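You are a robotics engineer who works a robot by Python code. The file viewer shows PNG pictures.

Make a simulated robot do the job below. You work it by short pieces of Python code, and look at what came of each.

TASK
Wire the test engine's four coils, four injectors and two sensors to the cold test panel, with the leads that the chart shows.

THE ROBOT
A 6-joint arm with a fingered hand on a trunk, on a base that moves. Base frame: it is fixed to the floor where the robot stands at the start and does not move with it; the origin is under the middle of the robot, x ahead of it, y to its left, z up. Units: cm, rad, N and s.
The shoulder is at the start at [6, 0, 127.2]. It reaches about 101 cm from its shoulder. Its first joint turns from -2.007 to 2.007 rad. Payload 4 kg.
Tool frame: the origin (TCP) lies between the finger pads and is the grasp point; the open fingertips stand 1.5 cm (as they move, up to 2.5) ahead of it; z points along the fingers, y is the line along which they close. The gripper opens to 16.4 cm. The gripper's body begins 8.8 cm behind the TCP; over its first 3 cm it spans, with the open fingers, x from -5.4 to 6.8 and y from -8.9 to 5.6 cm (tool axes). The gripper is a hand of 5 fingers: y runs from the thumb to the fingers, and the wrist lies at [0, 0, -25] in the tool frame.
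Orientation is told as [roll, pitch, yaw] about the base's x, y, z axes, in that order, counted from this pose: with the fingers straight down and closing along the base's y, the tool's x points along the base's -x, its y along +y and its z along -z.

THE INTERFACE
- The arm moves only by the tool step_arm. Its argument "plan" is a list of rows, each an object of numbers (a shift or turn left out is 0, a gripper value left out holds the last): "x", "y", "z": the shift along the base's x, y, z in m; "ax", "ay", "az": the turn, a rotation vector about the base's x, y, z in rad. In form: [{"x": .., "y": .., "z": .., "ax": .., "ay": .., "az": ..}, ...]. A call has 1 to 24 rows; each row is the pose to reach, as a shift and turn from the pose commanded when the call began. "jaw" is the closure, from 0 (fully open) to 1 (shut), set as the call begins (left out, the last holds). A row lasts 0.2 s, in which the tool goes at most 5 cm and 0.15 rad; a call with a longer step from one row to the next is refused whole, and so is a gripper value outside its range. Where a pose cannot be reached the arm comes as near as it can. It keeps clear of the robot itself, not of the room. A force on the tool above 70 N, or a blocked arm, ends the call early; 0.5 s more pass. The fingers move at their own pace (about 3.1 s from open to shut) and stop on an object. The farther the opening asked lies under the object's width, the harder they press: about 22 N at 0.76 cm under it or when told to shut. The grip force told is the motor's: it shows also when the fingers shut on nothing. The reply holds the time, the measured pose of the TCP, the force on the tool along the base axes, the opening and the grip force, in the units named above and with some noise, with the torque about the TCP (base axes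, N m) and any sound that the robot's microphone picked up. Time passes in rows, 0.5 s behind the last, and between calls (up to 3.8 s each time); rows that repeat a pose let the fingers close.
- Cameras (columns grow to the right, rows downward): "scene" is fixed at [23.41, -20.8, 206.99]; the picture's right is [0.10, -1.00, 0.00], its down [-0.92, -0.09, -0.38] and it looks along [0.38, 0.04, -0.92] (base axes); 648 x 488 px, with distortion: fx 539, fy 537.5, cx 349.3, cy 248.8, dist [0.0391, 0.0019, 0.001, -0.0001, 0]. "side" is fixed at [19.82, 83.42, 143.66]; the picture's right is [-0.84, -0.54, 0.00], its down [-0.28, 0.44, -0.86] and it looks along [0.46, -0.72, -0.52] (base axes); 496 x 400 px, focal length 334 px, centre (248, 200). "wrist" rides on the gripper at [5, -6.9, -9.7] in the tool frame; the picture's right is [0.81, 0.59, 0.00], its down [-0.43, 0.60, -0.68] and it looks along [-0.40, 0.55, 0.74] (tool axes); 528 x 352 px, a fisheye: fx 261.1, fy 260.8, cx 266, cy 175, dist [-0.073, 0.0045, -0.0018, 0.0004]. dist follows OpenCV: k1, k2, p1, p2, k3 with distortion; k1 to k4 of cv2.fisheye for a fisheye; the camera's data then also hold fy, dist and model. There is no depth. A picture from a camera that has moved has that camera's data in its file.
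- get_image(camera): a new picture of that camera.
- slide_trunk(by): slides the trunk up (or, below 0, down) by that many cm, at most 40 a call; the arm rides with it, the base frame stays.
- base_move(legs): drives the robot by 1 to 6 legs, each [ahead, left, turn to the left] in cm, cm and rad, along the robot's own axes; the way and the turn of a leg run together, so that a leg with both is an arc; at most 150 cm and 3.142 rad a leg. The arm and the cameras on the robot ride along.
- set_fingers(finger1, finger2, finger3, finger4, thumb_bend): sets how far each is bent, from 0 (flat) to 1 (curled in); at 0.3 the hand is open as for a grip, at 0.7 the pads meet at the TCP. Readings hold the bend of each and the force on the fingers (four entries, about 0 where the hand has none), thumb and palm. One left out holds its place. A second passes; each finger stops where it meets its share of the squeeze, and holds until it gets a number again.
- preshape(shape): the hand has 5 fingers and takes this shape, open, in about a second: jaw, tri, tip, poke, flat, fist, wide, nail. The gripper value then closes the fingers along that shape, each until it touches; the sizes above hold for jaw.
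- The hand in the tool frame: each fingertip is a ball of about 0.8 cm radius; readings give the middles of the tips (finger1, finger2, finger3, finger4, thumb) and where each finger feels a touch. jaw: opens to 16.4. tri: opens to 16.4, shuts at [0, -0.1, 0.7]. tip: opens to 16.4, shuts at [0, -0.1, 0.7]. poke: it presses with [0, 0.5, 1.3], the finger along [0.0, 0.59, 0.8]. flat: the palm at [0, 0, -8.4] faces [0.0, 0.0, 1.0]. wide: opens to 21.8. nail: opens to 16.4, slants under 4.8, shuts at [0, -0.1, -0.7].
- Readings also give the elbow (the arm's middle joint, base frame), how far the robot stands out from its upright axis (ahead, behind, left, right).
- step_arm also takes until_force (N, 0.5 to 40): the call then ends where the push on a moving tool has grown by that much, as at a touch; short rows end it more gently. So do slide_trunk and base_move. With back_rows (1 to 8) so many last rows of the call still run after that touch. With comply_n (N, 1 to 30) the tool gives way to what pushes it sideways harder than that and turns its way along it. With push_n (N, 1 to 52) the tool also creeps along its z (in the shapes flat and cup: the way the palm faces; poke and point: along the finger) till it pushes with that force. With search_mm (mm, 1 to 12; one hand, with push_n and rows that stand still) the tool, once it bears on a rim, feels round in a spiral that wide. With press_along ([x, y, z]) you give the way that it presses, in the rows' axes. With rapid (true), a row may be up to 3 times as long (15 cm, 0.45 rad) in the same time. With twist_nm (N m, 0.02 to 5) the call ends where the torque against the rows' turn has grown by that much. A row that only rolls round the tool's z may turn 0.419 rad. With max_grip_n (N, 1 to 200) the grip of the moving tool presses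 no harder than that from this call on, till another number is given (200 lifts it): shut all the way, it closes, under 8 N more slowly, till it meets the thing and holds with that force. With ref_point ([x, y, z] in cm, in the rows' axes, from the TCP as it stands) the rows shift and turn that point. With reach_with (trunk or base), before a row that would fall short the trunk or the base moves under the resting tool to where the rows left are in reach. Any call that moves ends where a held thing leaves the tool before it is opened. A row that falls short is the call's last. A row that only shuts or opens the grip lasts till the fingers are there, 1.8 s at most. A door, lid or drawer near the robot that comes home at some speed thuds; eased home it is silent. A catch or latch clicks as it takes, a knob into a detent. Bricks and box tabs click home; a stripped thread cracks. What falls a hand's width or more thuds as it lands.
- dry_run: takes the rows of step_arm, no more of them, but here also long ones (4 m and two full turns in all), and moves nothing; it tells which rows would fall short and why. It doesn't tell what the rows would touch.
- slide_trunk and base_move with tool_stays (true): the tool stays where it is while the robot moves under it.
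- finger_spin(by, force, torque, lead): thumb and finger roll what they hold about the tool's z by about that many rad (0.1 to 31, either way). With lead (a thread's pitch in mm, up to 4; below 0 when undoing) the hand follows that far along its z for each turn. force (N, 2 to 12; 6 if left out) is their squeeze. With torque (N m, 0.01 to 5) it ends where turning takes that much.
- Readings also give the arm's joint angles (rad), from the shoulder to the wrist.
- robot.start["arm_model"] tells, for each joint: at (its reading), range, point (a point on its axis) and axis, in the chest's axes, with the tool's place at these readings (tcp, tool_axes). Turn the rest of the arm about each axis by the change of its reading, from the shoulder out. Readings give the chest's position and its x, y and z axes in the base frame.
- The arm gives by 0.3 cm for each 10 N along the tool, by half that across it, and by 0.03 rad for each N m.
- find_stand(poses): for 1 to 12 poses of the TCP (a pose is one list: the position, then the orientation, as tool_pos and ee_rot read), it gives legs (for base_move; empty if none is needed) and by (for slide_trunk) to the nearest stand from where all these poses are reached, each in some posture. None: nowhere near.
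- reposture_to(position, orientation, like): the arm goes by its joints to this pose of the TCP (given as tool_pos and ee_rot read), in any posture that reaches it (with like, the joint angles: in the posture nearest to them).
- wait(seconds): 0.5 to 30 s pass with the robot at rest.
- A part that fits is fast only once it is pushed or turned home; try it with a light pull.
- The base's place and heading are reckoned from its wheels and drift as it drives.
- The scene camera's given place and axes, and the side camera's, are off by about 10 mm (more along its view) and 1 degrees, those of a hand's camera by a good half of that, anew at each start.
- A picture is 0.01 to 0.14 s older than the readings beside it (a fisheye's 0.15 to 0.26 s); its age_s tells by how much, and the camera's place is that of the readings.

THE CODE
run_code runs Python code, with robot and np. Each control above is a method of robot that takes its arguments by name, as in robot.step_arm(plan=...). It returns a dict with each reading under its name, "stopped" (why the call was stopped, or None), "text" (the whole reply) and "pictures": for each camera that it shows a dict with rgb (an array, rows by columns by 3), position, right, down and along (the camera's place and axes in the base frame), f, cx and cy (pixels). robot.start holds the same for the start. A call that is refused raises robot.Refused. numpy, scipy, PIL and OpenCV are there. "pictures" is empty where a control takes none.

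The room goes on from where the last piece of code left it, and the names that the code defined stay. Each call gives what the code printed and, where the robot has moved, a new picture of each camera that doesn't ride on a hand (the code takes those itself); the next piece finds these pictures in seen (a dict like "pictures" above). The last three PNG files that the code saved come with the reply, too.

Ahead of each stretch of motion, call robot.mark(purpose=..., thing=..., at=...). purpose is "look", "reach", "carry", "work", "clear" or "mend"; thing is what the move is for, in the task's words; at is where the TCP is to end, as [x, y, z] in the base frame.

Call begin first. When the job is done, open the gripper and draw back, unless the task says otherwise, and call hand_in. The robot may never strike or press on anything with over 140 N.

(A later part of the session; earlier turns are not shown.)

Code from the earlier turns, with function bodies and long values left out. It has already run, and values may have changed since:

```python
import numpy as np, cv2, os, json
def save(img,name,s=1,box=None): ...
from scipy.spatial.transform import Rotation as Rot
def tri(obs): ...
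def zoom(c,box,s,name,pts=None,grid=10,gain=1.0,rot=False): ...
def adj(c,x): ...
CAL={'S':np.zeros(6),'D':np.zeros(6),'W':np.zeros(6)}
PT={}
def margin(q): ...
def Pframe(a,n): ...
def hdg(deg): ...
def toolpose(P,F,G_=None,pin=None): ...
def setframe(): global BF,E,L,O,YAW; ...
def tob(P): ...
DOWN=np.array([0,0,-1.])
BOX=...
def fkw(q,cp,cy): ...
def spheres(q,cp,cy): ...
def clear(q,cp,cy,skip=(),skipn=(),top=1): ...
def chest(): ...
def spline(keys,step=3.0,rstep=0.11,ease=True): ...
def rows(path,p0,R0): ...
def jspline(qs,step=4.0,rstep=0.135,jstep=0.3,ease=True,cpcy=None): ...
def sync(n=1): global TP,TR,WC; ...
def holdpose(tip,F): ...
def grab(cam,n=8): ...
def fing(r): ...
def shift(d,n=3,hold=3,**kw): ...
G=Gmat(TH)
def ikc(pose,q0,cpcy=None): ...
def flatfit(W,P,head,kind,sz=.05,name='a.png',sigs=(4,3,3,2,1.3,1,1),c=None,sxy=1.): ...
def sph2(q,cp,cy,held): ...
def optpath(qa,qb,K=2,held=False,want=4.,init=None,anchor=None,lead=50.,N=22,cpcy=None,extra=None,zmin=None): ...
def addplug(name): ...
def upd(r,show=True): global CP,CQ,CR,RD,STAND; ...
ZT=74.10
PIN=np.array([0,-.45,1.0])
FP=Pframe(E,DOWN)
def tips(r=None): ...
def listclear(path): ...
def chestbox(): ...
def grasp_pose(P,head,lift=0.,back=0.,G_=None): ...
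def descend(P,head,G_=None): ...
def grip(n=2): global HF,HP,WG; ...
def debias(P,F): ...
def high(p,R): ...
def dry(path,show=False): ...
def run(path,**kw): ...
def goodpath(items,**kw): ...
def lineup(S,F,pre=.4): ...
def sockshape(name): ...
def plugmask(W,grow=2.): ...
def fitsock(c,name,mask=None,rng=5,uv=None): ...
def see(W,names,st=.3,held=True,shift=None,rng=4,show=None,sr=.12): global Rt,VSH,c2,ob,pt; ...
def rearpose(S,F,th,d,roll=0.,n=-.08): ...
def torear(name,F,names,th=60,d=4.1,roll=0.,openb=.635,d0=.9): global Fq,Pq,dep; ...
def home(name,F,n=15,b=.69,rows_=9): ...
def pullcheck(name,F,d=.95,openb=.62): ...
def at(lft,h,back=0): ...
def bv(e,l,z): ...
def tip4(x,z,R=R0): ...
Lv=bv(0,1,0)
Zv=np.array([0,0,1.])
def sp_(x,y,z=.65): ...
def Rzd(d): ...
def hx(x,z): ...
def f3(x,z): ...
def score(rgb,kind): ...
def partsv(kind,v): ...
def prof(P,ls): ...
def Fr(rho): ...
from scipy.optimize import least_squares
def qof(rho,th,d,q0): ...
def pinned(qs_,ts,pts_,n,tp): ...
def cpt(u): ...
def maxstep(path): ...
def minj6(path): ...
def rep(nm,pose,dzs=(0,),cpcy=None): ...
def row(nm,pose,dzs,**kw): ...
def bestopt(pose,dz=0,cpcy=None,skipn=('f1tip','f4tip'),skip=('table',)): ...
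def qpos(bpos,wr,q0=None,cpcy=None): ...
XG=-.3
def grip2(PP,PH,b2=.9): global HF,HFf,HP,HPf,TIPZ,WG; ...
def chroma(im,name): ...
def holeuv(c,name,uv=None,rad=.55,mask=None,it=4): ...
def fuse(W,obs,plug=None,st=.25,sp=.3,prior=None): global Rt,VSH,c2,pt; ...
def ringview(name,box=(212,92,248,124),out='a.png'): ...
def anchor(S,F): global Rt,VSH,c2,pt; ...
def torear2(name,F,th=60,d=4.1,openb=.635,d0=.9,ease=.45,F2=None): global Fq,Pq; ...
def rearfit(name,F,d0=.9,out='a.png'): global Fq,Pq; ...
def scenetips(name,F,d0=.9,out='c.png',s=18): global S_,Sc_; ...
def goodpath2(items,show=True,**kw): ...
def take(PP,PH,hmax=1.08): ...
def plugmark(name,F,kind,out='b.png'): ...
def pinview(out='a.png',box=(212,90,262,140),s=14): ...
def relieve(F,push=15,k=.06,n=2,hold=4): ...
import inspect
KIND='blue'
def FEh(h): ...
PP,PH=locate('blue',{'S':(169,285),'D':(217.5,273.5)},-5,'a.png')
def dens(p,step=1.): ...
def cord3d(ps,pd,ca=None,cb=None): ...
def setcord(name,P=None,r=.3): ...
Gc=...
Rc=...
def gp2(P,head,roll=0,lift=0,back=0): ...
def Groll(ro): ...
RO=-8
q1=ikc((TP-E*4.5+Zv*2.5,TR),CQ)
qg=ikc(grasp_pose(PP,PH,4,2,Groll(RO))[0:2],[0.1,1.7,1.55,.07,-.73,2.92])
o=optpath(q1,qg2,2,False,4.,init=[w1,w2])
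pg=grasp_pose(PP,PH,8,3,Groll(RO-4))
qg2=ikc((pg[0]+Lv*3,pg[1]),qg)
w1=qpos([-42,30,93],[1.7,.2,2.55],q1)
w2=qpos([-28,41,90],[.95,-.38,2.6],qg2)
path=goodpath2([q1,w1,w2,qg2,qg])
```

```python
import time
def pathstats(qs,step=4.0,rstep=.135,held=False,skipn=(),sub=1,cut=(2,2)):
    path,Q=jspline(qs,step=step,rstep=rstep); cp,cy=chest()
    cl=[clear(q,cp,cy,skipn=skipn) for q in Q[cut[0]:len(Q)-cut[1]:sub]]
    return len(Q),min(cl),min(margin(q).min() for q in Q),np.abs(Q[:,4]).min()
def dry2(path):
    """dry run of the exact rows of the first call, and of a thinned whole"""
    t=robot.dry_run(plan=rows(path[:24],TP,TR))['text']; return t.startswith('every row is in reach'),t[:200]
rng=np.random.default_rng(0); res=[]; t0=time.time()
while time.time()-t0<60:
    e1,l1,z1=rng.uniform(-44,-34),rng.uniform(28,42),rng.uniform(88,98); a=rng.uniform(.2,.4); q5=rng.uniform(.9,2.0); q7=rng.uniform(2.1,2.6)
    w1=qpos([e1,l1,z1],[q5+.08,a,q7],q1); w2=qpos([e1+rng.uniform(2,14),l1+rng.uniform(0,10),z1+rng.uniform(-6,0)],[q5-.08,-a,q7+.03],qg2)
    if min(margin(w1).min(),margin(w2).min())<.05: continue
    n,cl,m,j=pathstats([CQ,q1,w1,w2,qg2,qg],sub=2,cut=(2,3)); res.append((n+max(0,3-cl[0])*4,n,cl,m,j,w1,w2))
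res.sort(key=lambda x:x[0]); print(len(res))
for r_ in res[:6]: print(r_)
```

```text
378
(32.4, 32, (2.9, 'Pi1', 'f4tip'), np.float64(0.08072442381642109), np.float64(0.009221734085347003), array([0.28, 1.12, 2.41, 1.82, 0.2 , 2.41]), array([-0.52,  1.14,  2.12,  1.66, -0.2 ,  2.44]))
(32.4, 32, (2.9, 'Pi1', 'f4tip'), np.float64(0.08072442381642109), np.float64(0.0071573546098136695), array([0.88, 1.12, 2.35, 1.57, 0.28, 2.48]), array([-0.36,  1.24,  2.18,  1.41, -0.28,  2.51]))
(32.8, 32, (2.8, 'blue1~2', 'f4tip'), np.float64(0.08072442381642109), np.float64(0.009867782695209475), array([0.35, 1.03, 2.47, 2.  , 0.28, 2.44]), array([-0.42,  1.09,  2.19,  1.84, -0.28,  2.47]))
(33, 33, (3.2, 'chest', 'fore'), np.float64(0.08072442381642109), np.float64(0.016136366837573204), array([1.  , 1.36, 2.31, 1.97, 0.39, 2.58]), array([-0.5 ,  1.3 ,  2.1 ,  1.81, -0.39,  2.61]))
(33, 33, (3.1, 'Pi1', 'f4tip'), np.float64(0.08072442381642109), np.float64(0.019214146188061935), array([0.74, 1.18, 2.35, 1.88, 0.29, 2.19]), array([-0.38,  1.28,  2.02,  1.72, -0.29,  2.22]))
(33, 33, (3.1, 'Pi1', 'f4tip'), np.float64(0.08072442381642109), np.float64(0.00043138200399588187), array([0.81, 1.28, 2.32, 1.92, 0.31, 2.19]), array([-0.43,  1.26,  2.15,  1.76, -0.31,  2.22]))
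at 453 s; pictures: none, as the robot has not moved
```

```python
DH=8; RO=0
g=grasp_pose(PP,PH+DH); qe=ikc(g,[0.12,1.7,1.55,2.8,.7,0]); cp,cy=chest(); print(qe,clear(qe,cp,cy,skip=('table',),top=6))
pg=grasp_pose(PP,PH+DH+2,4,1.5); qg=ikc((pg[0]+Lv*1.5,pg[1]),qe); print(qg,clear(qg,cp,cy,skip=('table',),top=3))
pg=grasp_pose(PP,PH+DH+12,8,3); qg2=ikc((pg[0]+Lv*8,pg[1]),qg); print(qg2,clear(qg2,cp,cy,skip=('table',),top=3))
w1=qpos([-40,32,96],[2.3,.65,1.9],q1); w2=qpos([-25,46,90],[2.5,.68,.9],qg2); print(w1,w2)
o=optpath(q1,qg2,2,False,4.,init=[w1,w2]); print(o)
path=goodpath2([q1]+list(o)+[qg2,qg])
if path: listclear(path)
```

```text
[ 0.18  1.7   1.53  2.79  0.69 -0.05] [(-0.9, 'red1~17', 'hous'), (-0.7, 'red1~19', 'wrist'), (-0.3, 'green~12', 'lobe'), (-0.3, 'red1~18', 'wrist'), (-0.2, 'red1~16', 'hous'), (-0.1, 'red1~20', 'wrist')]
[ 0.17  1.59  1.7   2.79  0.74 -0.08] [(0.8, 'green~13', 'kn'), (0.8, 'green~14', 'kn'), (0.9, 'green~11', 'kn')]
[ 0.08  1.48  1.83  2.73  0.76 -0.12] [(5.4, 'red1~17', 'lobe'), (5.6, 'red1~16', 'lobe'), (5.9, 'green~12', 'kn')]
[1.04 1.19 2.51 2.3  0.65 1.9 ] [0.06 1.26 2.2  2.5  0.68 0.9 ]
   opt cost 8.3, 6 s
[array([0.84, 1.15, 2.39, 2.62, 0.29, 1.8 ]), array([0.08, 1.19, 2.29, 2.67, 0.48, 0.82])]
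rows 33 margin 0.07 dq 0.12 q end [ 0.17  1.59  1.7   2.79  0.74 -0.08] min clear [(0.8, 'green~13', 'kn', 32), (1.0, 'Pi1', 'f1tip', 0)] end (0.8, 'green~13', 'kn', 32)
   dry: would fall short: row 21 (row 21: joint 4 at its end (1 is at the shoulder); short by 2.9 cm and 3.56 rad; another posture of the arm reaches the last pose; with reach_with the robot looks for a place from which the rows are in reach)
fingertips at the last pose, as now bent (base frame): [[64.2, 27.3, 79.5], [62.3, 28.0, 82.5], [61.7, 29.0, 82.3], [62.2, 31.1, 79.5], [58.2, 26.4, 81.4]]
   way [[-39, 15, 91], [-42, 19, 92], [-43, 24, 92], [-42, 28, 92], [-40, 31, 92], [-37, 34, 92], [-34, 38, 91], [-30, 41, 91], [-25, 42, 90], [-18, 42, 87], [-11, 41, 83]] min|j6| 0.283 dry False
at 453 s; pictures: scene, side
```

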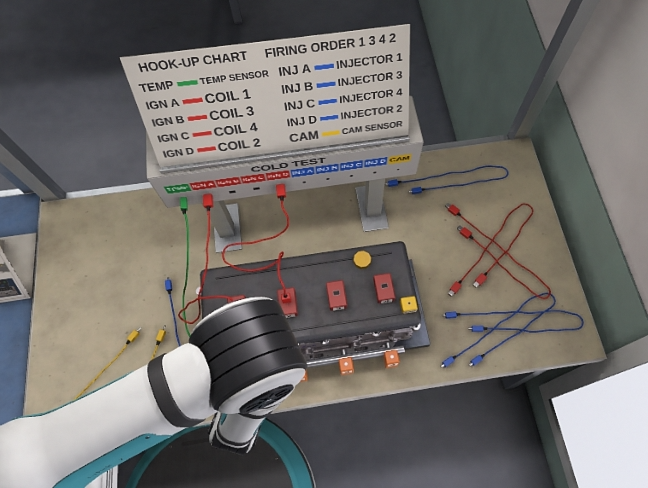

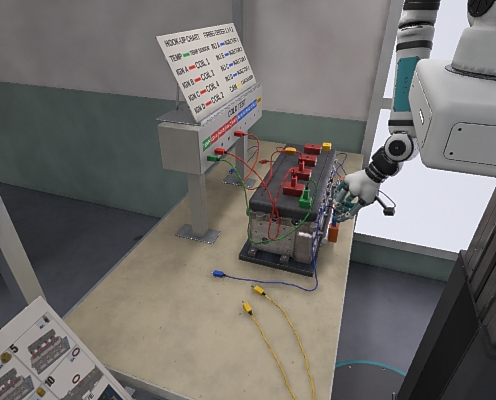

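```python
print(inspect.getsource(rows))
def rows(path,p0,R0):
    out=[]; prev=np.zeros(3)
    for p,R in path:
        v=Rot.from_matrix(R@R0.T).as_rotvec(); a=np.linalg.norm(v)
        if a>1e-6: v=min([v*(a+k*2*np.pi)/a for k in (-1,0,1)],key=lambda u:np.linalg.norm(u-prev))
        prev=v; d=(np.array(p)-p0)/100
        out.append(dict(x=float(d[0]),y=float(d[1]),z=float(d[2]),ax=float(v[0]),ay=float(v[1]),az=float(v[2])))
    return out
path=goodpath2([q1]+list(o)+[qg2,qg])
if path: listclear(path)
```

```text
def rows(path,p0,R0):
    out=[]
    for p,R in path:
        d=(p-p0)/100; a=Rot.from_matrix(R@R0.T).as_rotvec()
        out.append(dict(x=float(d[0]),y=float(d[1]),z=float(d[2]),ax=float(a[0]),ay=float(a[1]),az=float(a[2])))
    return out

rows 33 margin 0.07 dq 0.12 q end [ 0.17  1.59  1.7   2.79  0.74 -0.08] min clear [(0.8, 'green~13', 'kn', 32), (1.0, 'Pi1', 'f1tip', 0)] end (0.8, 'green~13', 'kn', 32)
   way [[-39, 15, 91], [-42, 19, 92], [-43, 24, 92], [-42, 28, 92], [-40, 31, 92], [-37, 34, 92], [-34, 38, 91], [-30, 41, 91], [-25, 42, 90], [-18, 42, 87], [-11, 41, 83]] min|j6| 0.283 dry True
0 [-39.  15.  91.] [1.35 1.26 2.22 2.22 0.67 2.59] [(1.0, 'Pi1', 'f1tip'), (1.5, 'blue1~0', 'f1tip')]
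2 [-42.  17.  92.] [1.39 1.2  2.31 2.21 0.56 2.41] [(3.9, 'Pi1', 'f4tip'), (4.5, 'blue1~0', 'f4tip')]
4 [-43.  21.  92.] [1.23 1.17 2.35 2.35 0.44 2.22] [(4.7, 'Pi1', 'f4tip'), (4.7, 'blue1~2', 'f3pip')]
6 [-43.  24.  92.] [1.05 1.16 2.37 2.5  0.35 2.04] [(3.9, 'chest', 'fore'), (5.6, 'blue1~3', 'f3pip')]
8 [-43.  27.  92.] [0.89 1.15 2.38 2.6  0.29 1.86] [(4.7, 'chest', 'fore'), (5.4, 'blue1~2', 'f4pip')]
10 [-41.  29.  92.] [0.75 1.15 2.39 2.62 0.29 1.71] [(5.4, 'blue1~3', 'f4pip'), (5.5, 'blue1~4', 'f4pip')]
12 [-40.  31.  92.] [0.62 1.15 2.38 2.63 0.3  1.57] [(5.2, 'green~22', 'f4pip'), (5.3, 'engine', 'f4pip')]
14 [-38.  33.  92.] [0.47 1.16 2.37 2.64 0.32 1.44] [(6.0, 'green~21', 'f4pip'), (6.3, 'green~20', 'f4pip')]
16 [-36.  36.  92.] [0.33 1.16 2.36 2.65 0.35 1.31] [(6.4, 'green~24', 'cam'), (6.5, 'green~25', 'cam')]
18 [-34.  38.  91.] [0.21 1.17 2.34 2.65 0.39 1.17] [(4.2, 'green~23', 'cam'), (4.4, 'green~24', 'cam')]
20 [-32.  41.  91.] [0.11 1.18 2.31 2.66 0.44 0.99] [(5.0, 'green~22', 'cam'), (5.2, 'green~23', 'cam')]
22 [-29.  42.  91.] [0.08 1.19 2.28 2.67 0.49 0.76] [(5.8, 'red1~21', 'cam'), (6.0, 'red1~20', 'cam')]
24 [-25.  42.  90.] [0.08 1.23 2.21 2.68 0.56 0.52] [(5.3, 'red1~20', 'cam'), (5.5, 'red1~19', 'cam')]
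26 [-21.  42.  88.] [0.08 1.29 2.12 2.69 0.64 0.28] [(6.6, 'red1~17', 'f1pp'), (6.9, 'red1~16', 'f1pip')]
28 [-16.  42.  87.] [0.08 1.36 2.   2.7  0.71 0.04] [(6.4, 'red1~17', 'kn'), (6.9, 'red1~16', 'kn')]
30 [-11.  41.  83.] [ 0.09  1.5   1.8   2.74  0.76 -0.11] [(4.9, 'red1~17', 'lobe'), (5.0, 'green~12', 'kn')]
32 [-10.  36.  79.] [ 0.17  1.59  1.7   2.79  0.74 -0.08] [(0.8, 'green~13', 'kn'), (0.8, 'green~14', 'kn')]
at 453 s; pictures: scene, side
```

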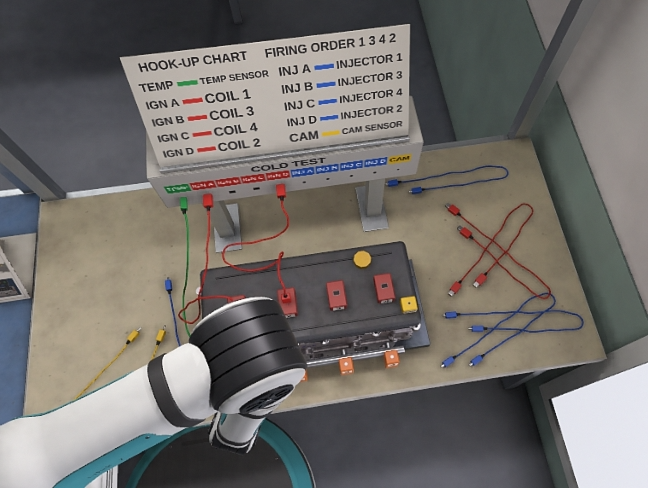

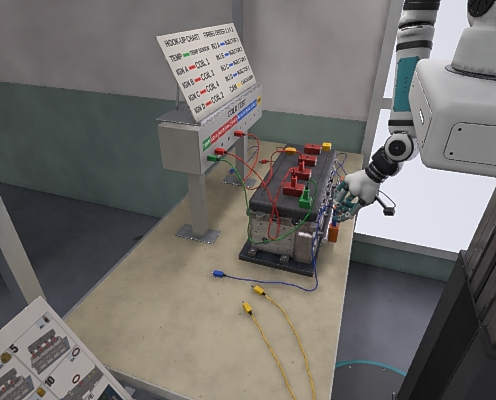

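```python
robot.mark(purpose='reach',thing='blue lead, second plug',at=g[0].round(1).tolist())
r=run(path); fing(r); sync(10)
PP,PH=flatfit(WC,PP,PH,KIND); save(WC['rgb'],'c.png',2)
```

```text
t=457.3 q [0.34 1.16 2.37 2.64 0.35 1.31] stop:  
t=461.0 q [ 0.17  1.58  1.71  2.79  0.75 -0.09] stop:  
   err [0.18 0.01 0.13] [ 0.01  0.01 -0.18] bench [-9.94 36.4  79.61]
   bend 0.62 0.62 f1 [ 2.32 -0.73  0.99] f4 [-2.28 -0.75  1.01] forces [0.1, 0.1, 0.0, 0.1, 0.0, 0.0] F bench [-0.2  0.   0.3]
flat: bench [-7.44 35.48 74.74] head 22.3 (bench 8.6) moved [ 0.05 -0.12 -0.01  4.29] sd [0.01 0.02 0.04 0.59] cost 81
at 461 s; pictures: scene, side, a.png, c.png
```

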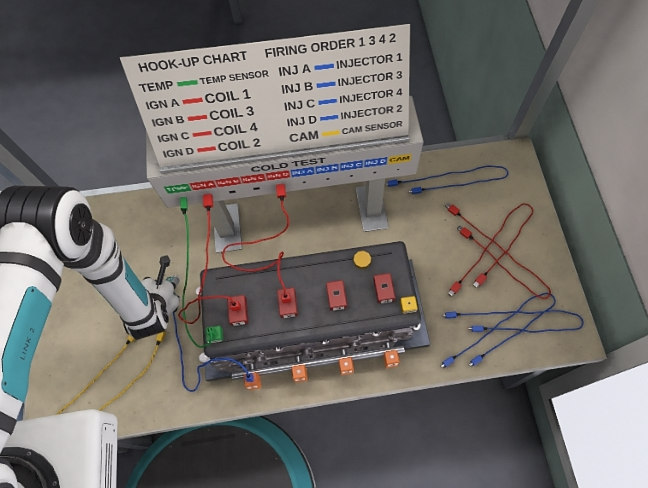

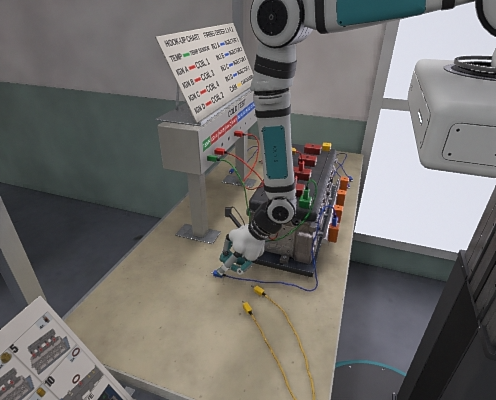

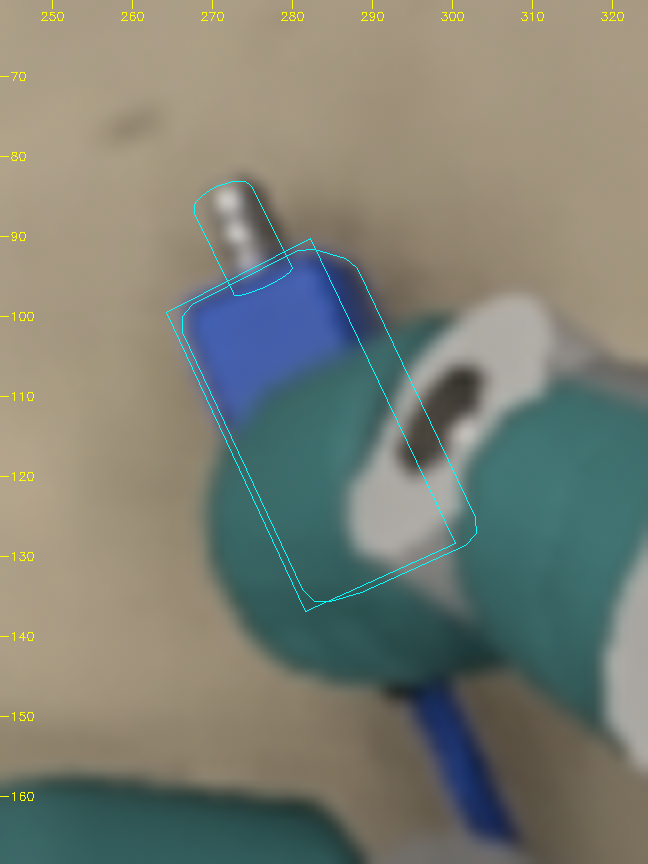

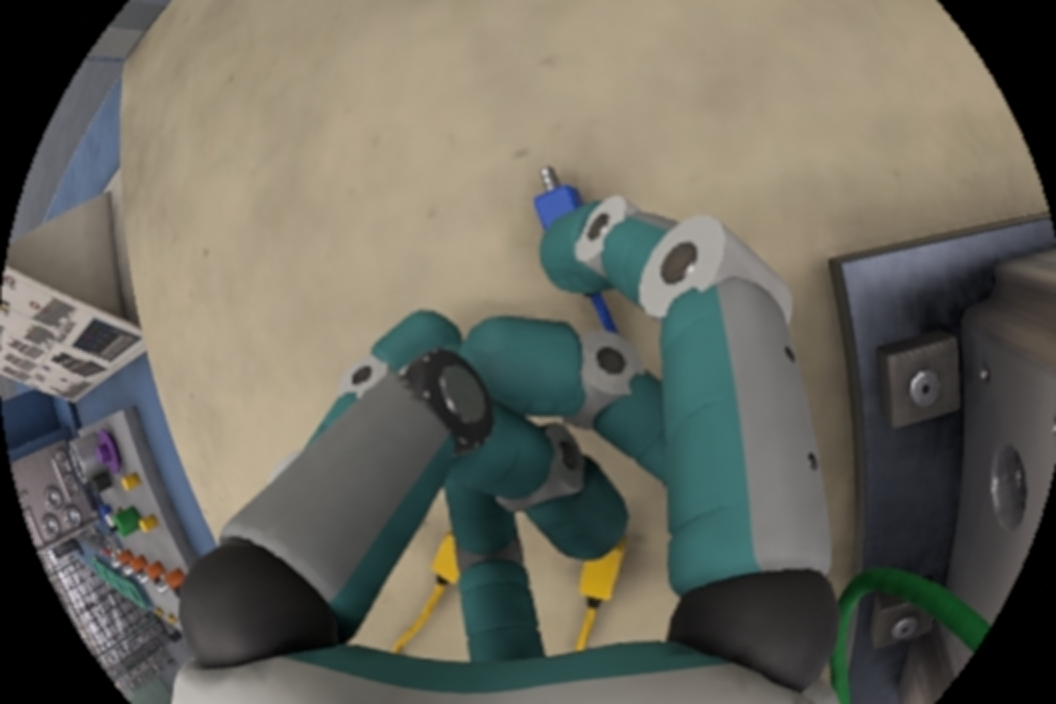

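```python
def take3(PP,PH,Hh=None,G_=None,hmax=1.08,h0=.9,lift=0.):
    Hh=PH if Hh is None else Hh
    g=grasp_pose(PP,Hh,lift,G_=G_); path=spline([(TP,TR),grasp_pose(PP,Hh,1.4+lift,.15,G_),g],1.3,.06)+[g]
    if not dry(path): print('NOT RUN'); return PP,PH
    r=run(path); fing(r); sync(6)
    PP,PH=flatfit(WC,PP,PH,KIND,sigs=(3,2,1.3,1,1),name=None); F=Pframe(hdg(PH),DOWN)
    t=tips()@TR.T+TP; o=(t-PP)@F; m=o.mean(0); h=t[:,2].mean()-ZT; print('   tips in plug frame',o.round(2).tolist(),'over bench',t[:,2]-ZT)
    if abs(m[1])>.4 or m[0]<XG-.25 or m[0]>XG+.7 or h>hmax+lift or h<.6+lift:
        shift(F[:,0]*(XG+.25-m[0])-F[:,1]*m[1]+Zv*(h0+lift-h),n=1,hold=0); sync(6); PP,PH=flatfit(WC,PP,PH,KIND)[:2]
    grip2(PP,PH); return PP,PH
PP,PH=take3(PP,YAW+7,YAW+12); save(WC['rgb'],'c.png',2)
```

```text
t=462.7 q [ 0.19  1.7   1.54  2.78  0.7  -0.06] stop:  
   err [-0.2  -0.04 -0.08] [-0.12  0.14  0.51] bench [-8.86 35.23 75.41]
   bend 0.62 0.62 f1 [ 2.32 -0.73  0.99] f4 [-2.28 -0.75  1.01] forces [0.0, 0.0, 0.0, 0.0, 0.0, 0.0] F bench [0.  0.2 0.6]
flat: bench [-7.61 35.61 74.75] head 17.9 (bench 4.2) moved [-0.19  0.09  0.   -2.8 ] sd [0.01 0.02 0.04 0.42] cost 29
   tips in plug frame [[0.2, 2.42, -0.26], [-0.43, -2.14, -0.25]] over bench [0.91 0.9 ]
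t=463.7 q [ 0.19  1.7   1.54  2.78  0.7  -0.06] stop:  ['touch: [[0.72, -0.26, 0.52], -, -, [-0.7, -0.3, 0.37], -]']
   bend 0.69 0.69 f1 [ 1.34 -0.36  0.75] f4 [-1.3  -0.33  0.83] forces [5.6, 0.1, 0.0, 5.5, 0.0, 0.1] F bench [0.1 0.2 0.6]
t=464.6 q [ 0.19  1.7   1.54  2.78  0.7  -0.06] stop:  ['touch: [[0.7, -0.39, 0.46], -, -, [-0.72, -0.22, 0.35], -]']
   bend 0.69 0.69 f1 [ 1.26 -0.15  0.69] f4 [-1.36 -0.17  0.7 ] forces [7.3, 0.0, 0.1, 7.3, 0.0, 0.0] F bench [0.8 0.  1. ]
   tips over bench [0.86 0.86] TIPZ -0.21
in hand: shift [0.13 0.05 0.14] roll,pitch,yaw [-2.4 -0.5  3.4] sd [0.01, 0.03, 0.07, 1.31, 1.14, 0.92] cost 34 co [-0.37, 0.0] tips [[-0.48, 1.25, -0.17], [-0.61, -1.36, -0.28]]
at 465 s; pictures: scene, side, a.png, c.png
```

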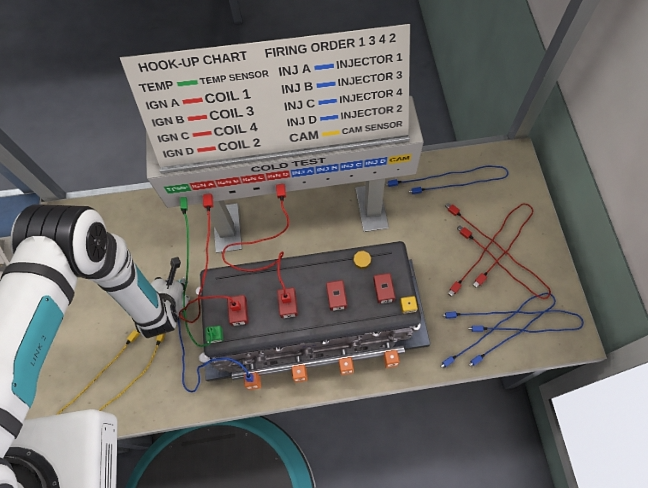

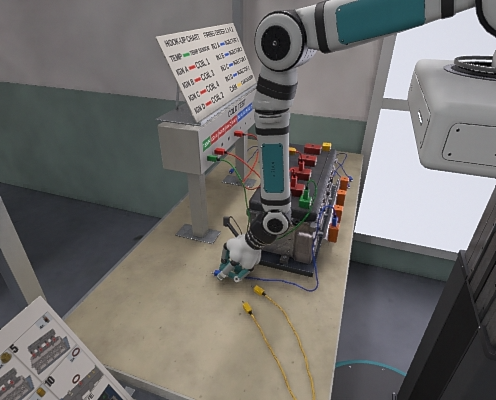

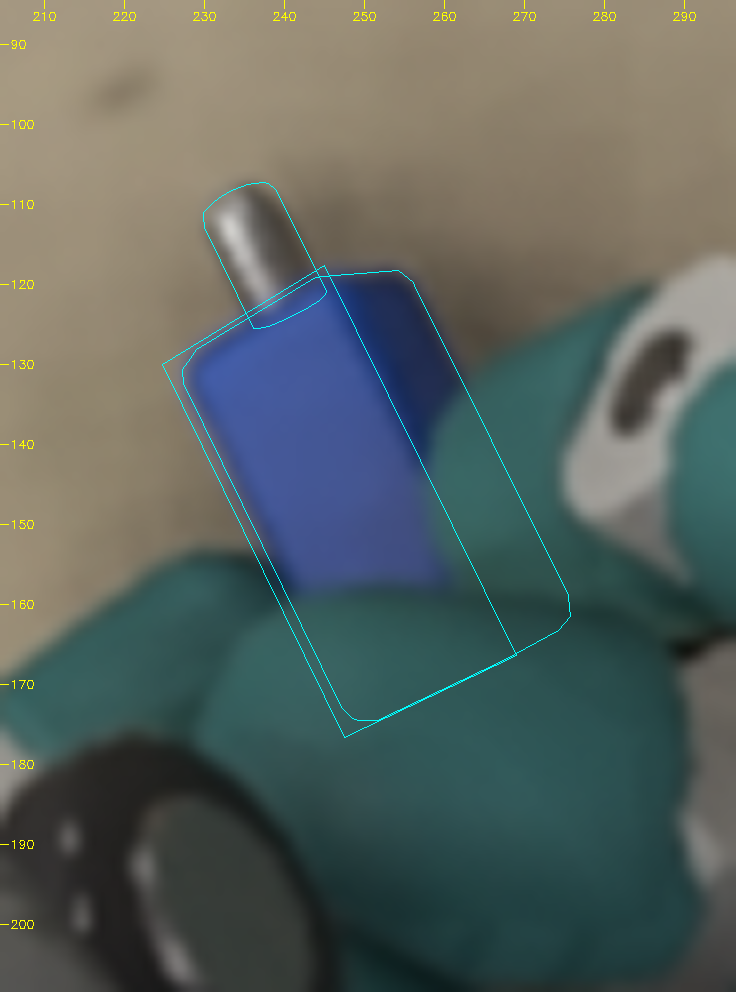

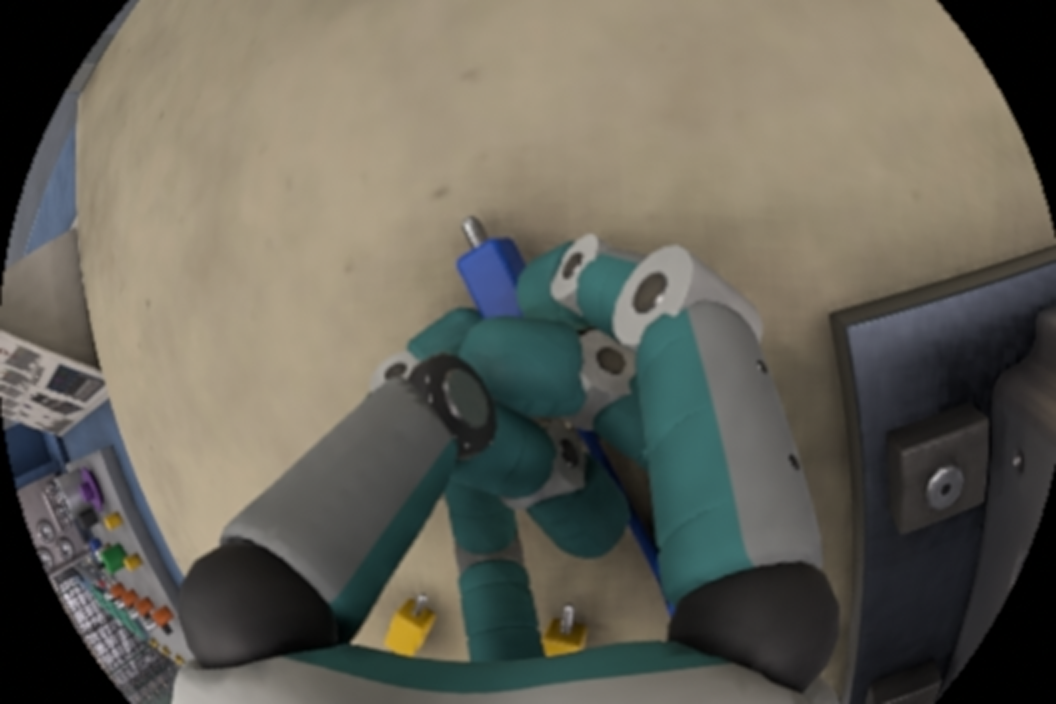

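```python
setcord('blue1',None)
def clearv(q,cp,cy,skip=(),held=False):
    C,r,nm=sph2(q,cp,cy,held)[:3] if False else spheres(q,cp,cy); B=tob(C)
    ks=[k for k in BOX if k not in skip]; LO=np.array([BOX[k][0] for k in ks],float); HI=np.array([BOX[k][1] for k in ks],float)
    d=np.maximum(LO[None]-B[:,None],B[:,None]-HI[None]); d=np.linalg.norm(np.maximum(d,0),axis=2)+np.minimum(d.max(2),0)-r[:,None]
    return d.min(1)
def qvia(bpos,qref,want=4.,wq=(.5,.5,.5,1,.7,1),cpcy=None,mm=.12,wp=(1,1,1)):
    cp,cy=cpcy or chest(); P=np.array(bpos,float); qref=np.array(qref,float)
    def res(q): return np.r_[(tob(fkw(q,cp,cy)[0])-P)*wp,(q-qref)*np.array(wq)*2,np.clip(mm-margin(q),0,None)*150,np.clip(want-clearv(q,cp,cy),0,None)*2]
    q=least_squares(res,qref).x; p,R=fkw(q,cp,cy)[:2]; print('   via',tob(p).round(1),q.round(2),clear(q,cp,cy),'plug dir',((R@G[:,0])@np.array([E,Lv,Zv]).T).round(2)); return q
S=PT['INJA']
for ro in (0,8,15):
    F=FP@Rot.from_euler('x',ro,degrees=True).as_matrix()
    print(ro,[(o[0],o[1],o[2]) for o in bestopt(holdpose(S+E*.4,F),0)],'\n   rear',[(o[0],o[1],o[2]) for o in bestopt(rearpose(S,F,60,3.5),0,skipn=())])
for b in [(-18,41,100),(-24,36,118),(-25,25,127),(-24,12,130),(-16,3,124)]:
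    qvia(b,[.5,.7,2.2,2.3,.8,.3])
print(BOX['board'],BOX['board2'],BOX['ch1'],BOX['ch2'],BOX['ch3'],BOX['panel'])
```

```text
0 [(0.89, [0.83, 1.09, 1.48, 1.25, 0.52, 1.16], (1.1, 'PIGND', 'f4dip')), (0.89, [0.83, 1.09, 1.48, -1.89, -0.52, -1.98], (1.1, 'PIGND', 'f4dip'))] 
   rear [(0.54, [0.93, 1.19, 1.62, 2.0, 0.87, 0.36], (0.5, 'PIGND', 'f4dip')), (0.22, [0.93, 1.19, 1.62, -1.14, -0.87, -2.79], (0.5, 'PIGND', 'f4dip'))]
8 [(0.75, [0.86, 1.14, 1.38, 1.12, 0.67, 1.35], (1.6, 'PIGND', 'f4dip')), (0.75, [0.86, 1.14, 1.38, -2.02, -0.67, -1.79], (1.6, 'PIGND', 'f4dip'))] 
   rear [(0.52, [0.95, 1.21, 1.56, 1.87, 0.9, 0.57], (1.0, 'PIGND', 'f4dip')), (0.43, [0.95, 1.21, 1.56, -1.27, -0.9, -2.57], (1.0, 'PIGND', 'f4dip'))]
15 [(0.61, [0.89, 1.2, 1.28, 1.05, 0.8, 1.48], (1.1, 'panel', 'cam')), (0.61, [0.89, 1.2, 1.28, -2.09, -0.8, -1.67], (1.1, 'panel', 'cam'))] 
   rear [(0.48, [0.97, 1.23, 1.51, 1.78, 0.93, 0.75], (1.0, 'CIGND', 'f3pip')), (0.48, [0.97, 1.23, 1.51, -1.37, -0.93, -2.39], (1.0, 'CIGND', 'f3pip'))]
   via [-18.  41. 100.] [0.29 1.02 2.31 2.28 0.77 0.3 ] (10.0, 'red1~19', 'f2pip') plug dir [ 0.95  0.31 -0.02]
   via [-23.9  36.  117.9] [-0.14  0.3   2.45  2.54 -0.53  0.3 ] (18.2, 'red1~24', 'f1tip') plug dir [ 0.76  0.12 -0.64]
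   via [-24.9  24.9 126.9] [ 0.15  0.04  2.45  2.58 -0.72  0.3 ] (20.3, 'chest', 'kn') plug dir [ 0.8  -0.21 -0.56]
   via [-23.9  11.9 129.9] [ 0.53 -0.02  2.45  2.45 -0.41  0.3 ] (20.9, 'chest', 'kn') plug dir [ 0.88 -0.37 -0.29]
   via [-16.   3. 124.] [0.96 0.48 2.35 2.32 0.78 0.3 ] (14.5, 'chest', 'wrist') plug dir [ 0.87 -0.3   0.39]
([-3, 69, 74.35], [25, 110, 83]) ([4, 69, 74.35], [25, 110, 97]) ([1.3, -25, 115], [8, 25, 121]) ([4, -25, 121], [10, 25, 128]) ([7, -25, 128], [12, 25, 135.5]) ([0, -27.6, np.float64(101.68963879592455)], [13.6, 27.6, np.float64(115.28963879592455)])
at 465 s; pictures: none, as the robot has not moved
```

```python
def qvia(bpos,qref,want=4.,wq=(.5,.5,.5,1,.7,1),cpcy=None,mm=.12,wp=(1,1,1),q6=None,show=True):
    cp,cy=cpcy or chest(); P=np.array(bpos,float); qref=np.array(qref,float)
    def res(q): return np.r_[(tob(fkw(q,cp,cy)[0])-P)*wp,(q-qref)*np.array(wq)*2,np.clip(mm-margin(q),0,None)*150,np.clip(want-clearv(q,cp,cy),0,None)*2,0 if q6 is None else 100*max(0,abs(q6)-np.sign(q6)*q[4])]
    q=least_squares(res,qref).x; p,R=fkw(q,cp,cy)[:2]
    if show: print('   via',tob(p).round(1),q.round(2),clear(q,cp,cy),'plug dir',((R@G[:,0])@np.array([E,Lv,Zv]).T).round(2),'from i1 %.0f'%np.linalg.norm(tob(p)-[-36.3,15.3,89]))
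    return q
for b,qr in [((-17,42,98),[.2,1,2.2,2.5,.5,.2]),((-22,37,114),[.3,.5,2.3,2.0,.4,.6]),((-23,26,124),[.6,.3,2.3,1.6,.4,.8]),((-22,13,128),[.8,.3,2.3,1.4,.4,1.]),((-15,3,122),[.8,.6,1.9,1.3,.4,1.1])]:
    qvia(b,qr,q6=.28,wp=(.5,.5,.5))
```

```text
via [-17.  42.  98.] [0.1  0.98 2.25 2.49 0.51 0.2 ] (10.3, 'red1~19', 'f2pip') plug dir [ 0.91  0.37 -0.19] from i1 34
   via [-21.5  37.  113.6] [0.6  0.65 2.45 1.52 0.83 0.6 ] (11.9, 'chest', 'wrist') plug dir [0.85 0.51 0.13] from i1 36
   via [-22.6  25.9 123.8] [0.91 0.36 2.45 1.21 0.96 0.8 ] (12.5, 'chest', 'wrist') plug dir [0.88 0.42 0.22] from i1 39
   via [-21.8  12.9 127.9] [0.96 0.13 2.45 1.29 0.6  1.  ] (16.4, 'chest', 'wrist') plug dir [1.   0.07 0.07] from i1 42
   via [-15.   3. 122.] [0.89 0.46 2.11 1.29 0.43 1.1 ] (14.3, 'ch1', 'f4tip') plug dir [ 1.   -0.03 -0.02] from i1 41
at 465 s; pictures: none, as the robot has not moved
```

```python
FA=FP@Rot.from_euler('x',3,degrees=True).as_matrix()
q1=ikc((TP+Zv*5+Lv*5,Rzd(10)@TR),CQ)
vs=[qvia(b,qr,q6=.28,wp=(.5,.5,.5)) for b,qr in [((-16,42,96),[.2,1,2.2,2.4,.6,.15]),((-22,37,114),[.4,.5,2.3,1.8,.6,.5]),((-24,26,127),[.7,.3,2.3,1.4,.6,.8]),((-22,12,130),[.8,.3,2.3,1.3,.5,1.]),((-14,2,121),[.8,.6,1.9,1.3,.4,1.1])]]
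qg=ikc(holdpose(S-E*1.6,FA),[0.83,1.09,1.48,1.25,.52,1.16]); qg2=ikc(holdpose(S-E*4.5+Zv*3.5,FA),qg); print(q1,qg2,qg)
path=goodpath2([q1]+vs+[qg2,qg])
if path: listclear(path)
```

```text
via [-16.  42.  96.] [0.15 1.07 2.19 2.4  0.6  0.15] (8.9, 'red1~18', 'f2pip') plug dir [ 0.88  0.45 -0.11] from i1 34
   via [-21.7  37.  113.8] [0.61 0.65 2.45 1.51 0.85 0.5 ] (11.7, 'chest', 'wrist') plug dir [0.8  0.58 0.17] from i1 36
   via [-23.7  25.9 126.9] [0.95 0.29 2.45 1.11 1.05 0.8 ] (13.6, 'chest', 'wrist') plug dir [0.83 0.49 0.26] from i1 41
   via [-21.9  12.  129.9] [0.96 0.07 2.45 1.25 0.59 1.  ] (17.6, 'chest', 'wrist') plug dir [0.99 0.09 0.07] from i1 44
   via [-14.   2. 121.] [0.88 0.51 2.07 1.29 0.42 1.1 ] (13.0, 'panel', 'f4tip') plug dir [ 1.   -0.03 -0.02] from i1 41
[ 0.11  1.56  1.69  2.7   0.7  -0.08] [0.91 0.97 1.62 1.21 0.59 1.15] [0.87 1.08 1.5  1.22 0.58 1.17]
rows 30 margin 0.10 dq 0.20 q end [0.87 1.08 1.5  1.22 0.58 1.17] min clear [(0.4, 'red1~17', 'hous', 0), (1.3, 'PIGND', 'f4tip', 29)] end (1.3, 'PIGND', 'f4tip', 29)
   way [[-9, 37, 77], [-11, 41, 87], [-16, 42, 97], [-21, 40, 108], [-22, 33, 118], [-24, 26, 127], [-22, 17, 129], [-20, 8, 128], [-13, 1, 120], [-8, -2, 110]] min|j6| 0.418 dry True
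0 [-9. 37. 77.] [ 0.16  1.66  1.58  2.76  0.7  -0.07] [(0.4, 'red1~17', 'hous'), (0.4, 'red1~19', 'wrist')]
2 [-10.  41.  83.] [ 0.11  1.47  1.78  2.65  0.69 -0.06] [(4.6, 'green~12', 'kn'), (4.7, 'green~11', 'kn')]
4 [-13.  42.  90.] [0.13 1.25 2.02 2.53 0.63 0.04] [(6.3, 'red1~18', 'kn'), (6.5, 'red1~17', 'f2pp')]
6 [-16.  42.  97.] [0.16 1.04 2.22 2.35 0.6  0.18] [(9.6, 'red1~18', 'f2pip'), (9.6, 'red1~19', 'f2pip')]
8 [-19.  41. 105.] [0.33 0.86 2.36 1.97 0.69 0.32] [(11.6, 'red1~23', 'kn'), (11.6, 'red1~24', 'kn')]
10 [-22.  38. 112.] [0.55 0.71 2.44 1.59 0.81 0.46] [(12.1, 'chest', 'wrist'), (13.0, 'red1~24', 'f2pip')]
12 [-22.  33. 118.] [0.72 0.55 2.44 1.36 0.91 0.59] [(11.4, 'chest', 'wrist'), (14.8, 'red1~24', 'f2pip')]
14 [-23.  28. 124.] [0.89 0.39 2.45 1.17 1.01 0.72] [(12.2, 'chest', 'wrist'), (19.3, 'red1~25', 'f2pip')]
16 [-23.  23. 128.] [0.95 0.21 2.45 1.13 0.97 0.86] [(15.0, 'chest', 'wrist'), (22.2, 'ch1', 'f1tip')]
18 [-22.  17. 129.] [0.96 0.12 2.45 1.2  0.77 0.94] [(16.7, 'chest', 'wrist'), (21.9, 'ch1', 'f1tip')]
20 [-22.  11. 129.] [0.96 0.09 2.43 1.26 0.56 1.02] [(17.8, 'chest', 'wrist'), (22.5, 'ch1', 'f1tip')]
22 [-18.   6. 125.] [0.9  0.31 2.24 1.29 0.45 1.07] [(17.3, 'ch1', 'f4tip'), (18.2, 'panel', 'f4tip')]
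24 [-13.   1. 120.] [0.88 0.55 2.03 1.29 0.42 1.11] [(12.2, 'panel', 'f4tip'), (12.7, 'ch1', 'f4tip')]
26 [-10.  -1. 114.] [0.9  0.81 1.78 1.23 0.54 1.13] [(7.4, 'PIGND', 'f4tip'), (7.6, 'panel', 'f1tip')]
28 [ -6.  -3. 107.] [0.89 1.04 1.54 1.22 0.59 1.17] [(1.7, 'PIGND', 'f4tip'), (2.8, 'CIGND', 'f4tip')]
at 465 s; pictures: scene, side
```

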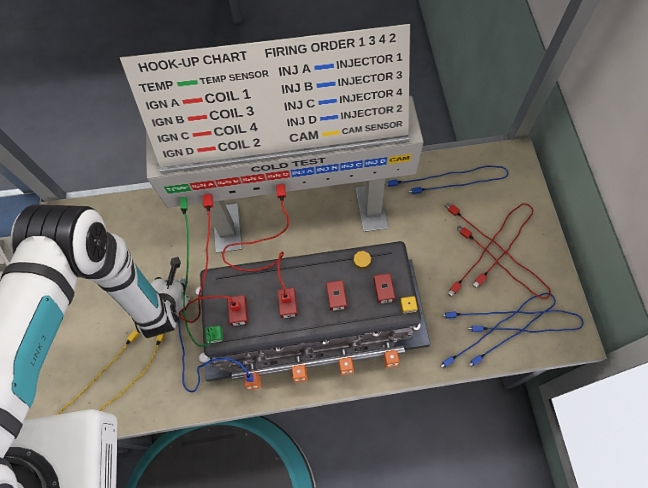

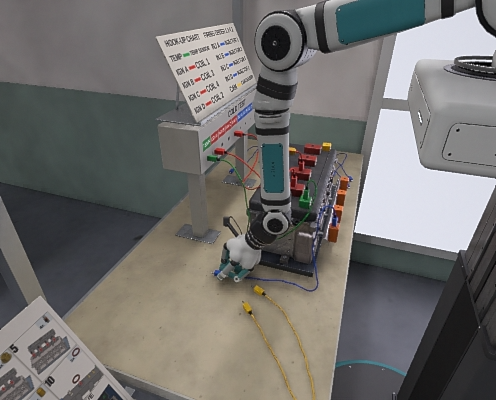

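```python
robot.mark(purpose='carry',thing='blue lead, second plug to INJ A',at=holdpose(S+E*.9,FA)[0].round(1).tolist())
r=run(path[:21]); fing(r); rest=path[21:]
S_=grab('scene',8); Sc_=adj(S_,CAL['S']); D_=grab('side',8); Dc_=adj(D_,CAL['D'])
zoom(Dc_,(200,40,400,290),4,'a.png'); zoom(Sc_,(150,170,350,400),4,'b.png')
```

```text
t=469.4 q [0.96 0.09 2.43 1.27 0.55 1.02] stop:  ['touch: [[0.76, -0.06, 0.4], -, -, [-0.54, -0.14, 0.47], -]']
   err [-0.04 -0.11  0.15] [-0.2  -0.26 -0.45] bench [-21.82  10.75 129.6 ]
   bend 0.7 0.7 f1 [ 1.23 -0.13  0.72] f4 [-1.2  -0.16  0.7 ] forces [7.0, 0.0, 0.0, 6.7, 0.0, 0.1] F bench [ 0.3 -0.1 -0.9]
at 472 s; pictures: scene, side, a.png, b.png
```

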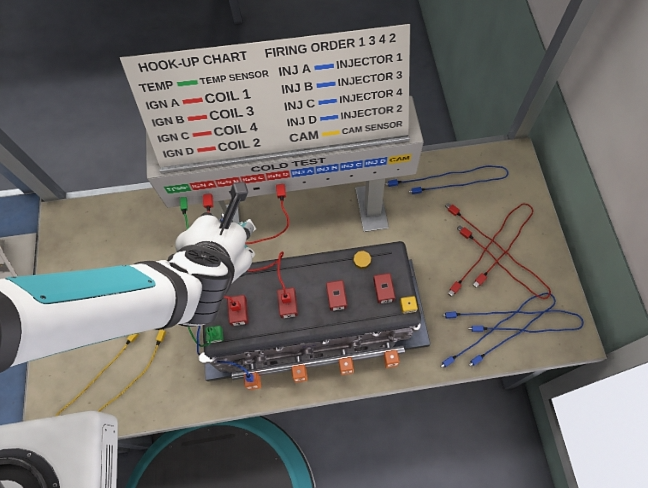

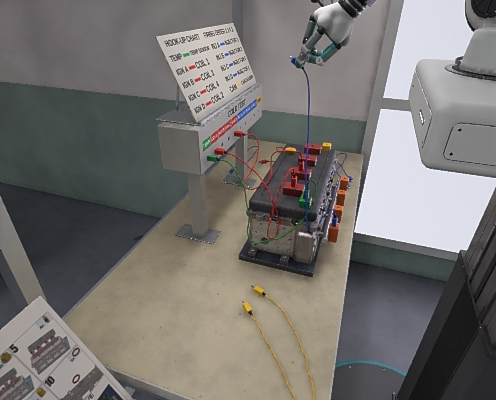

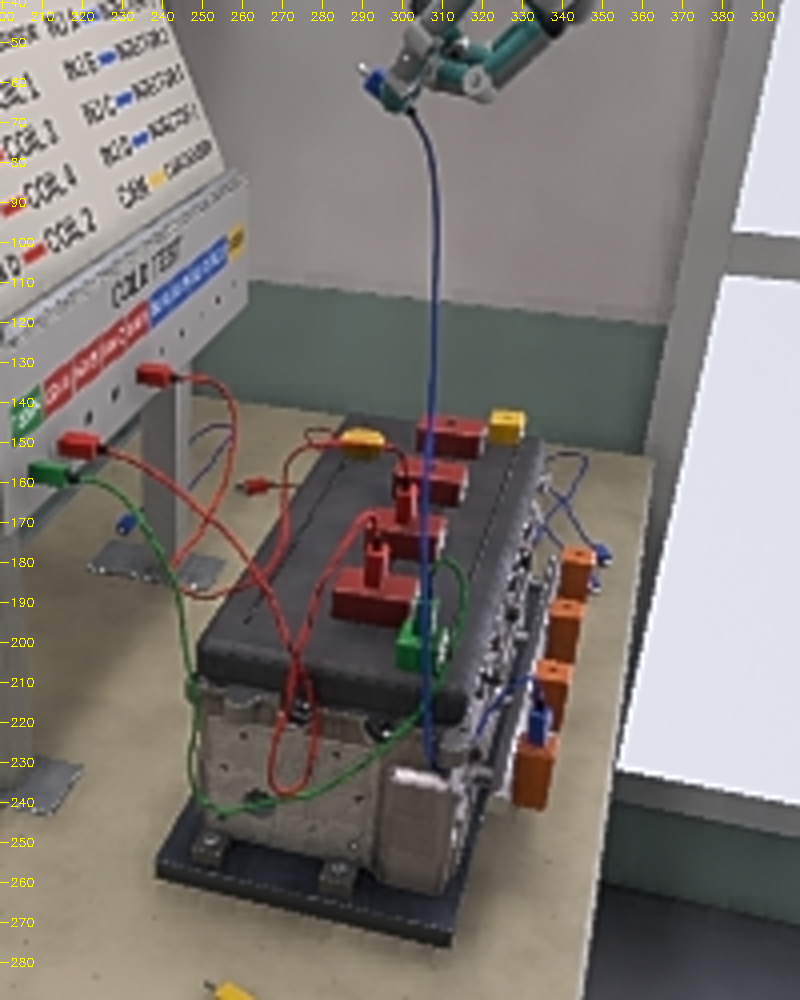

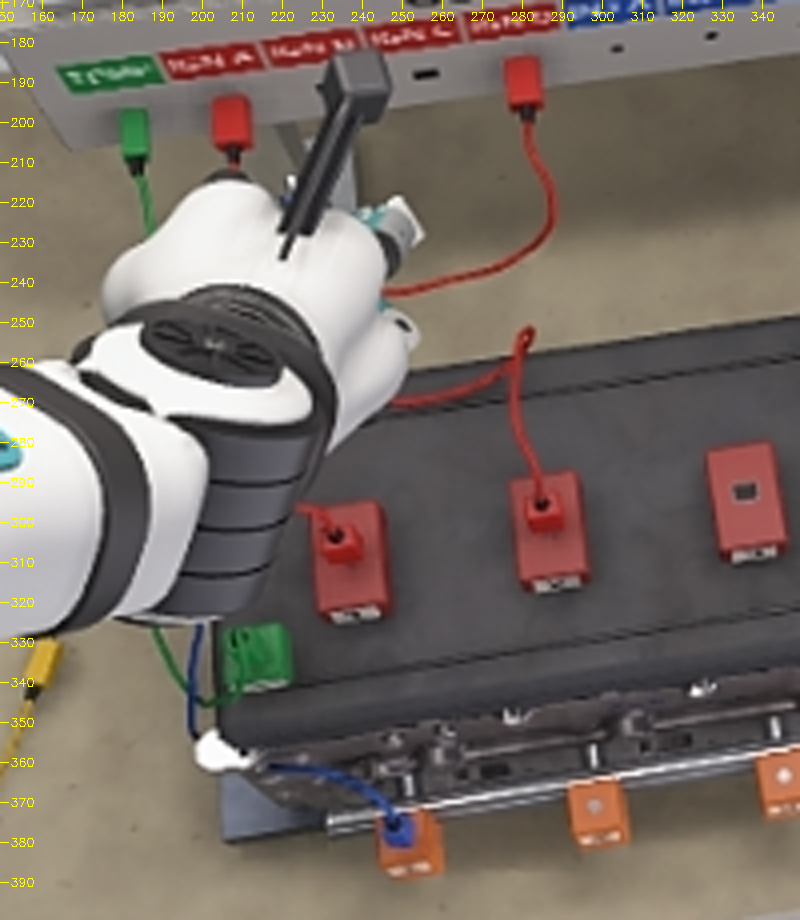

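```python
sync(8); S_=grab('scene',16); Sc_=adj(S_,CAL['S']); D_=grab('side',16); Dc_=adj(D_,CAL['D'])
zoom(Dc_,(290,195,345,250),14,'a.png',gain=1.3,grid=5); zoom(Sc_,(185,335,260,390),12,'b.png',grid=5); save(WC['rgb'],'c.png',2)
print(tob(tri([(Sc_,(204,357)),(Dc_,(313,226))])[0]))
for b,qr in [((-37,36,100),[.3,1,2.3,2.0,.5,.8]),((-38,33,112),[.9,.7,2.4,1.4,.8,.8]),((-37,28,122),[1.1,.5,2.4,1.1,1.,.8]),((-35,18,128),[1.2,.3,2.4,1.1,1.,.9]),((-28,10,130),[1.1,.3,2.4,1.2,.8,1.])]:
    qvia(b,qr,q6=.28,wp=(1,.5,.5))
```

```text
[-31.1   24.02  89.89]
   via [-36.9  36.1  99.2] [0.73 1.02 2.45 1.63 0.46 0.79] (4.0, 'Ptemp', 'cam') plug dir [ 0.88  0.2  -0.44] from i1 23
   via [-37.9  33.  111.8] [1.16 0.82 2.45 0.87 0.9  0.8 ] (4.0, 'chest', 'hous') plug dir [0.89 0.45 0.1 ] from i1 29
   via [-36.9  27.9 121.9] [1.25 0.52 2.45 0.73 1.17 0.79] (4.0, 'chest', 'kn') plug dir [0.82 0.51 0.28] from i1 35
   via [-35.   17.9 127.9] [1.43 0.31 2.45 0.93 1.21 0.9 ] (7.9, 'chest', 'kn') plug dir [0.95 0.15 0.29] from i1 39
   via [-28.  10. 130.] [1.22 0.12 2.44 1.19 0.84 1.  ] (16.0, 'chest', 'lobe') plug dir [ 0.99 -0.    0.16] from i1 42
at 478 s; pictures: a.png, b.png, c.png
```

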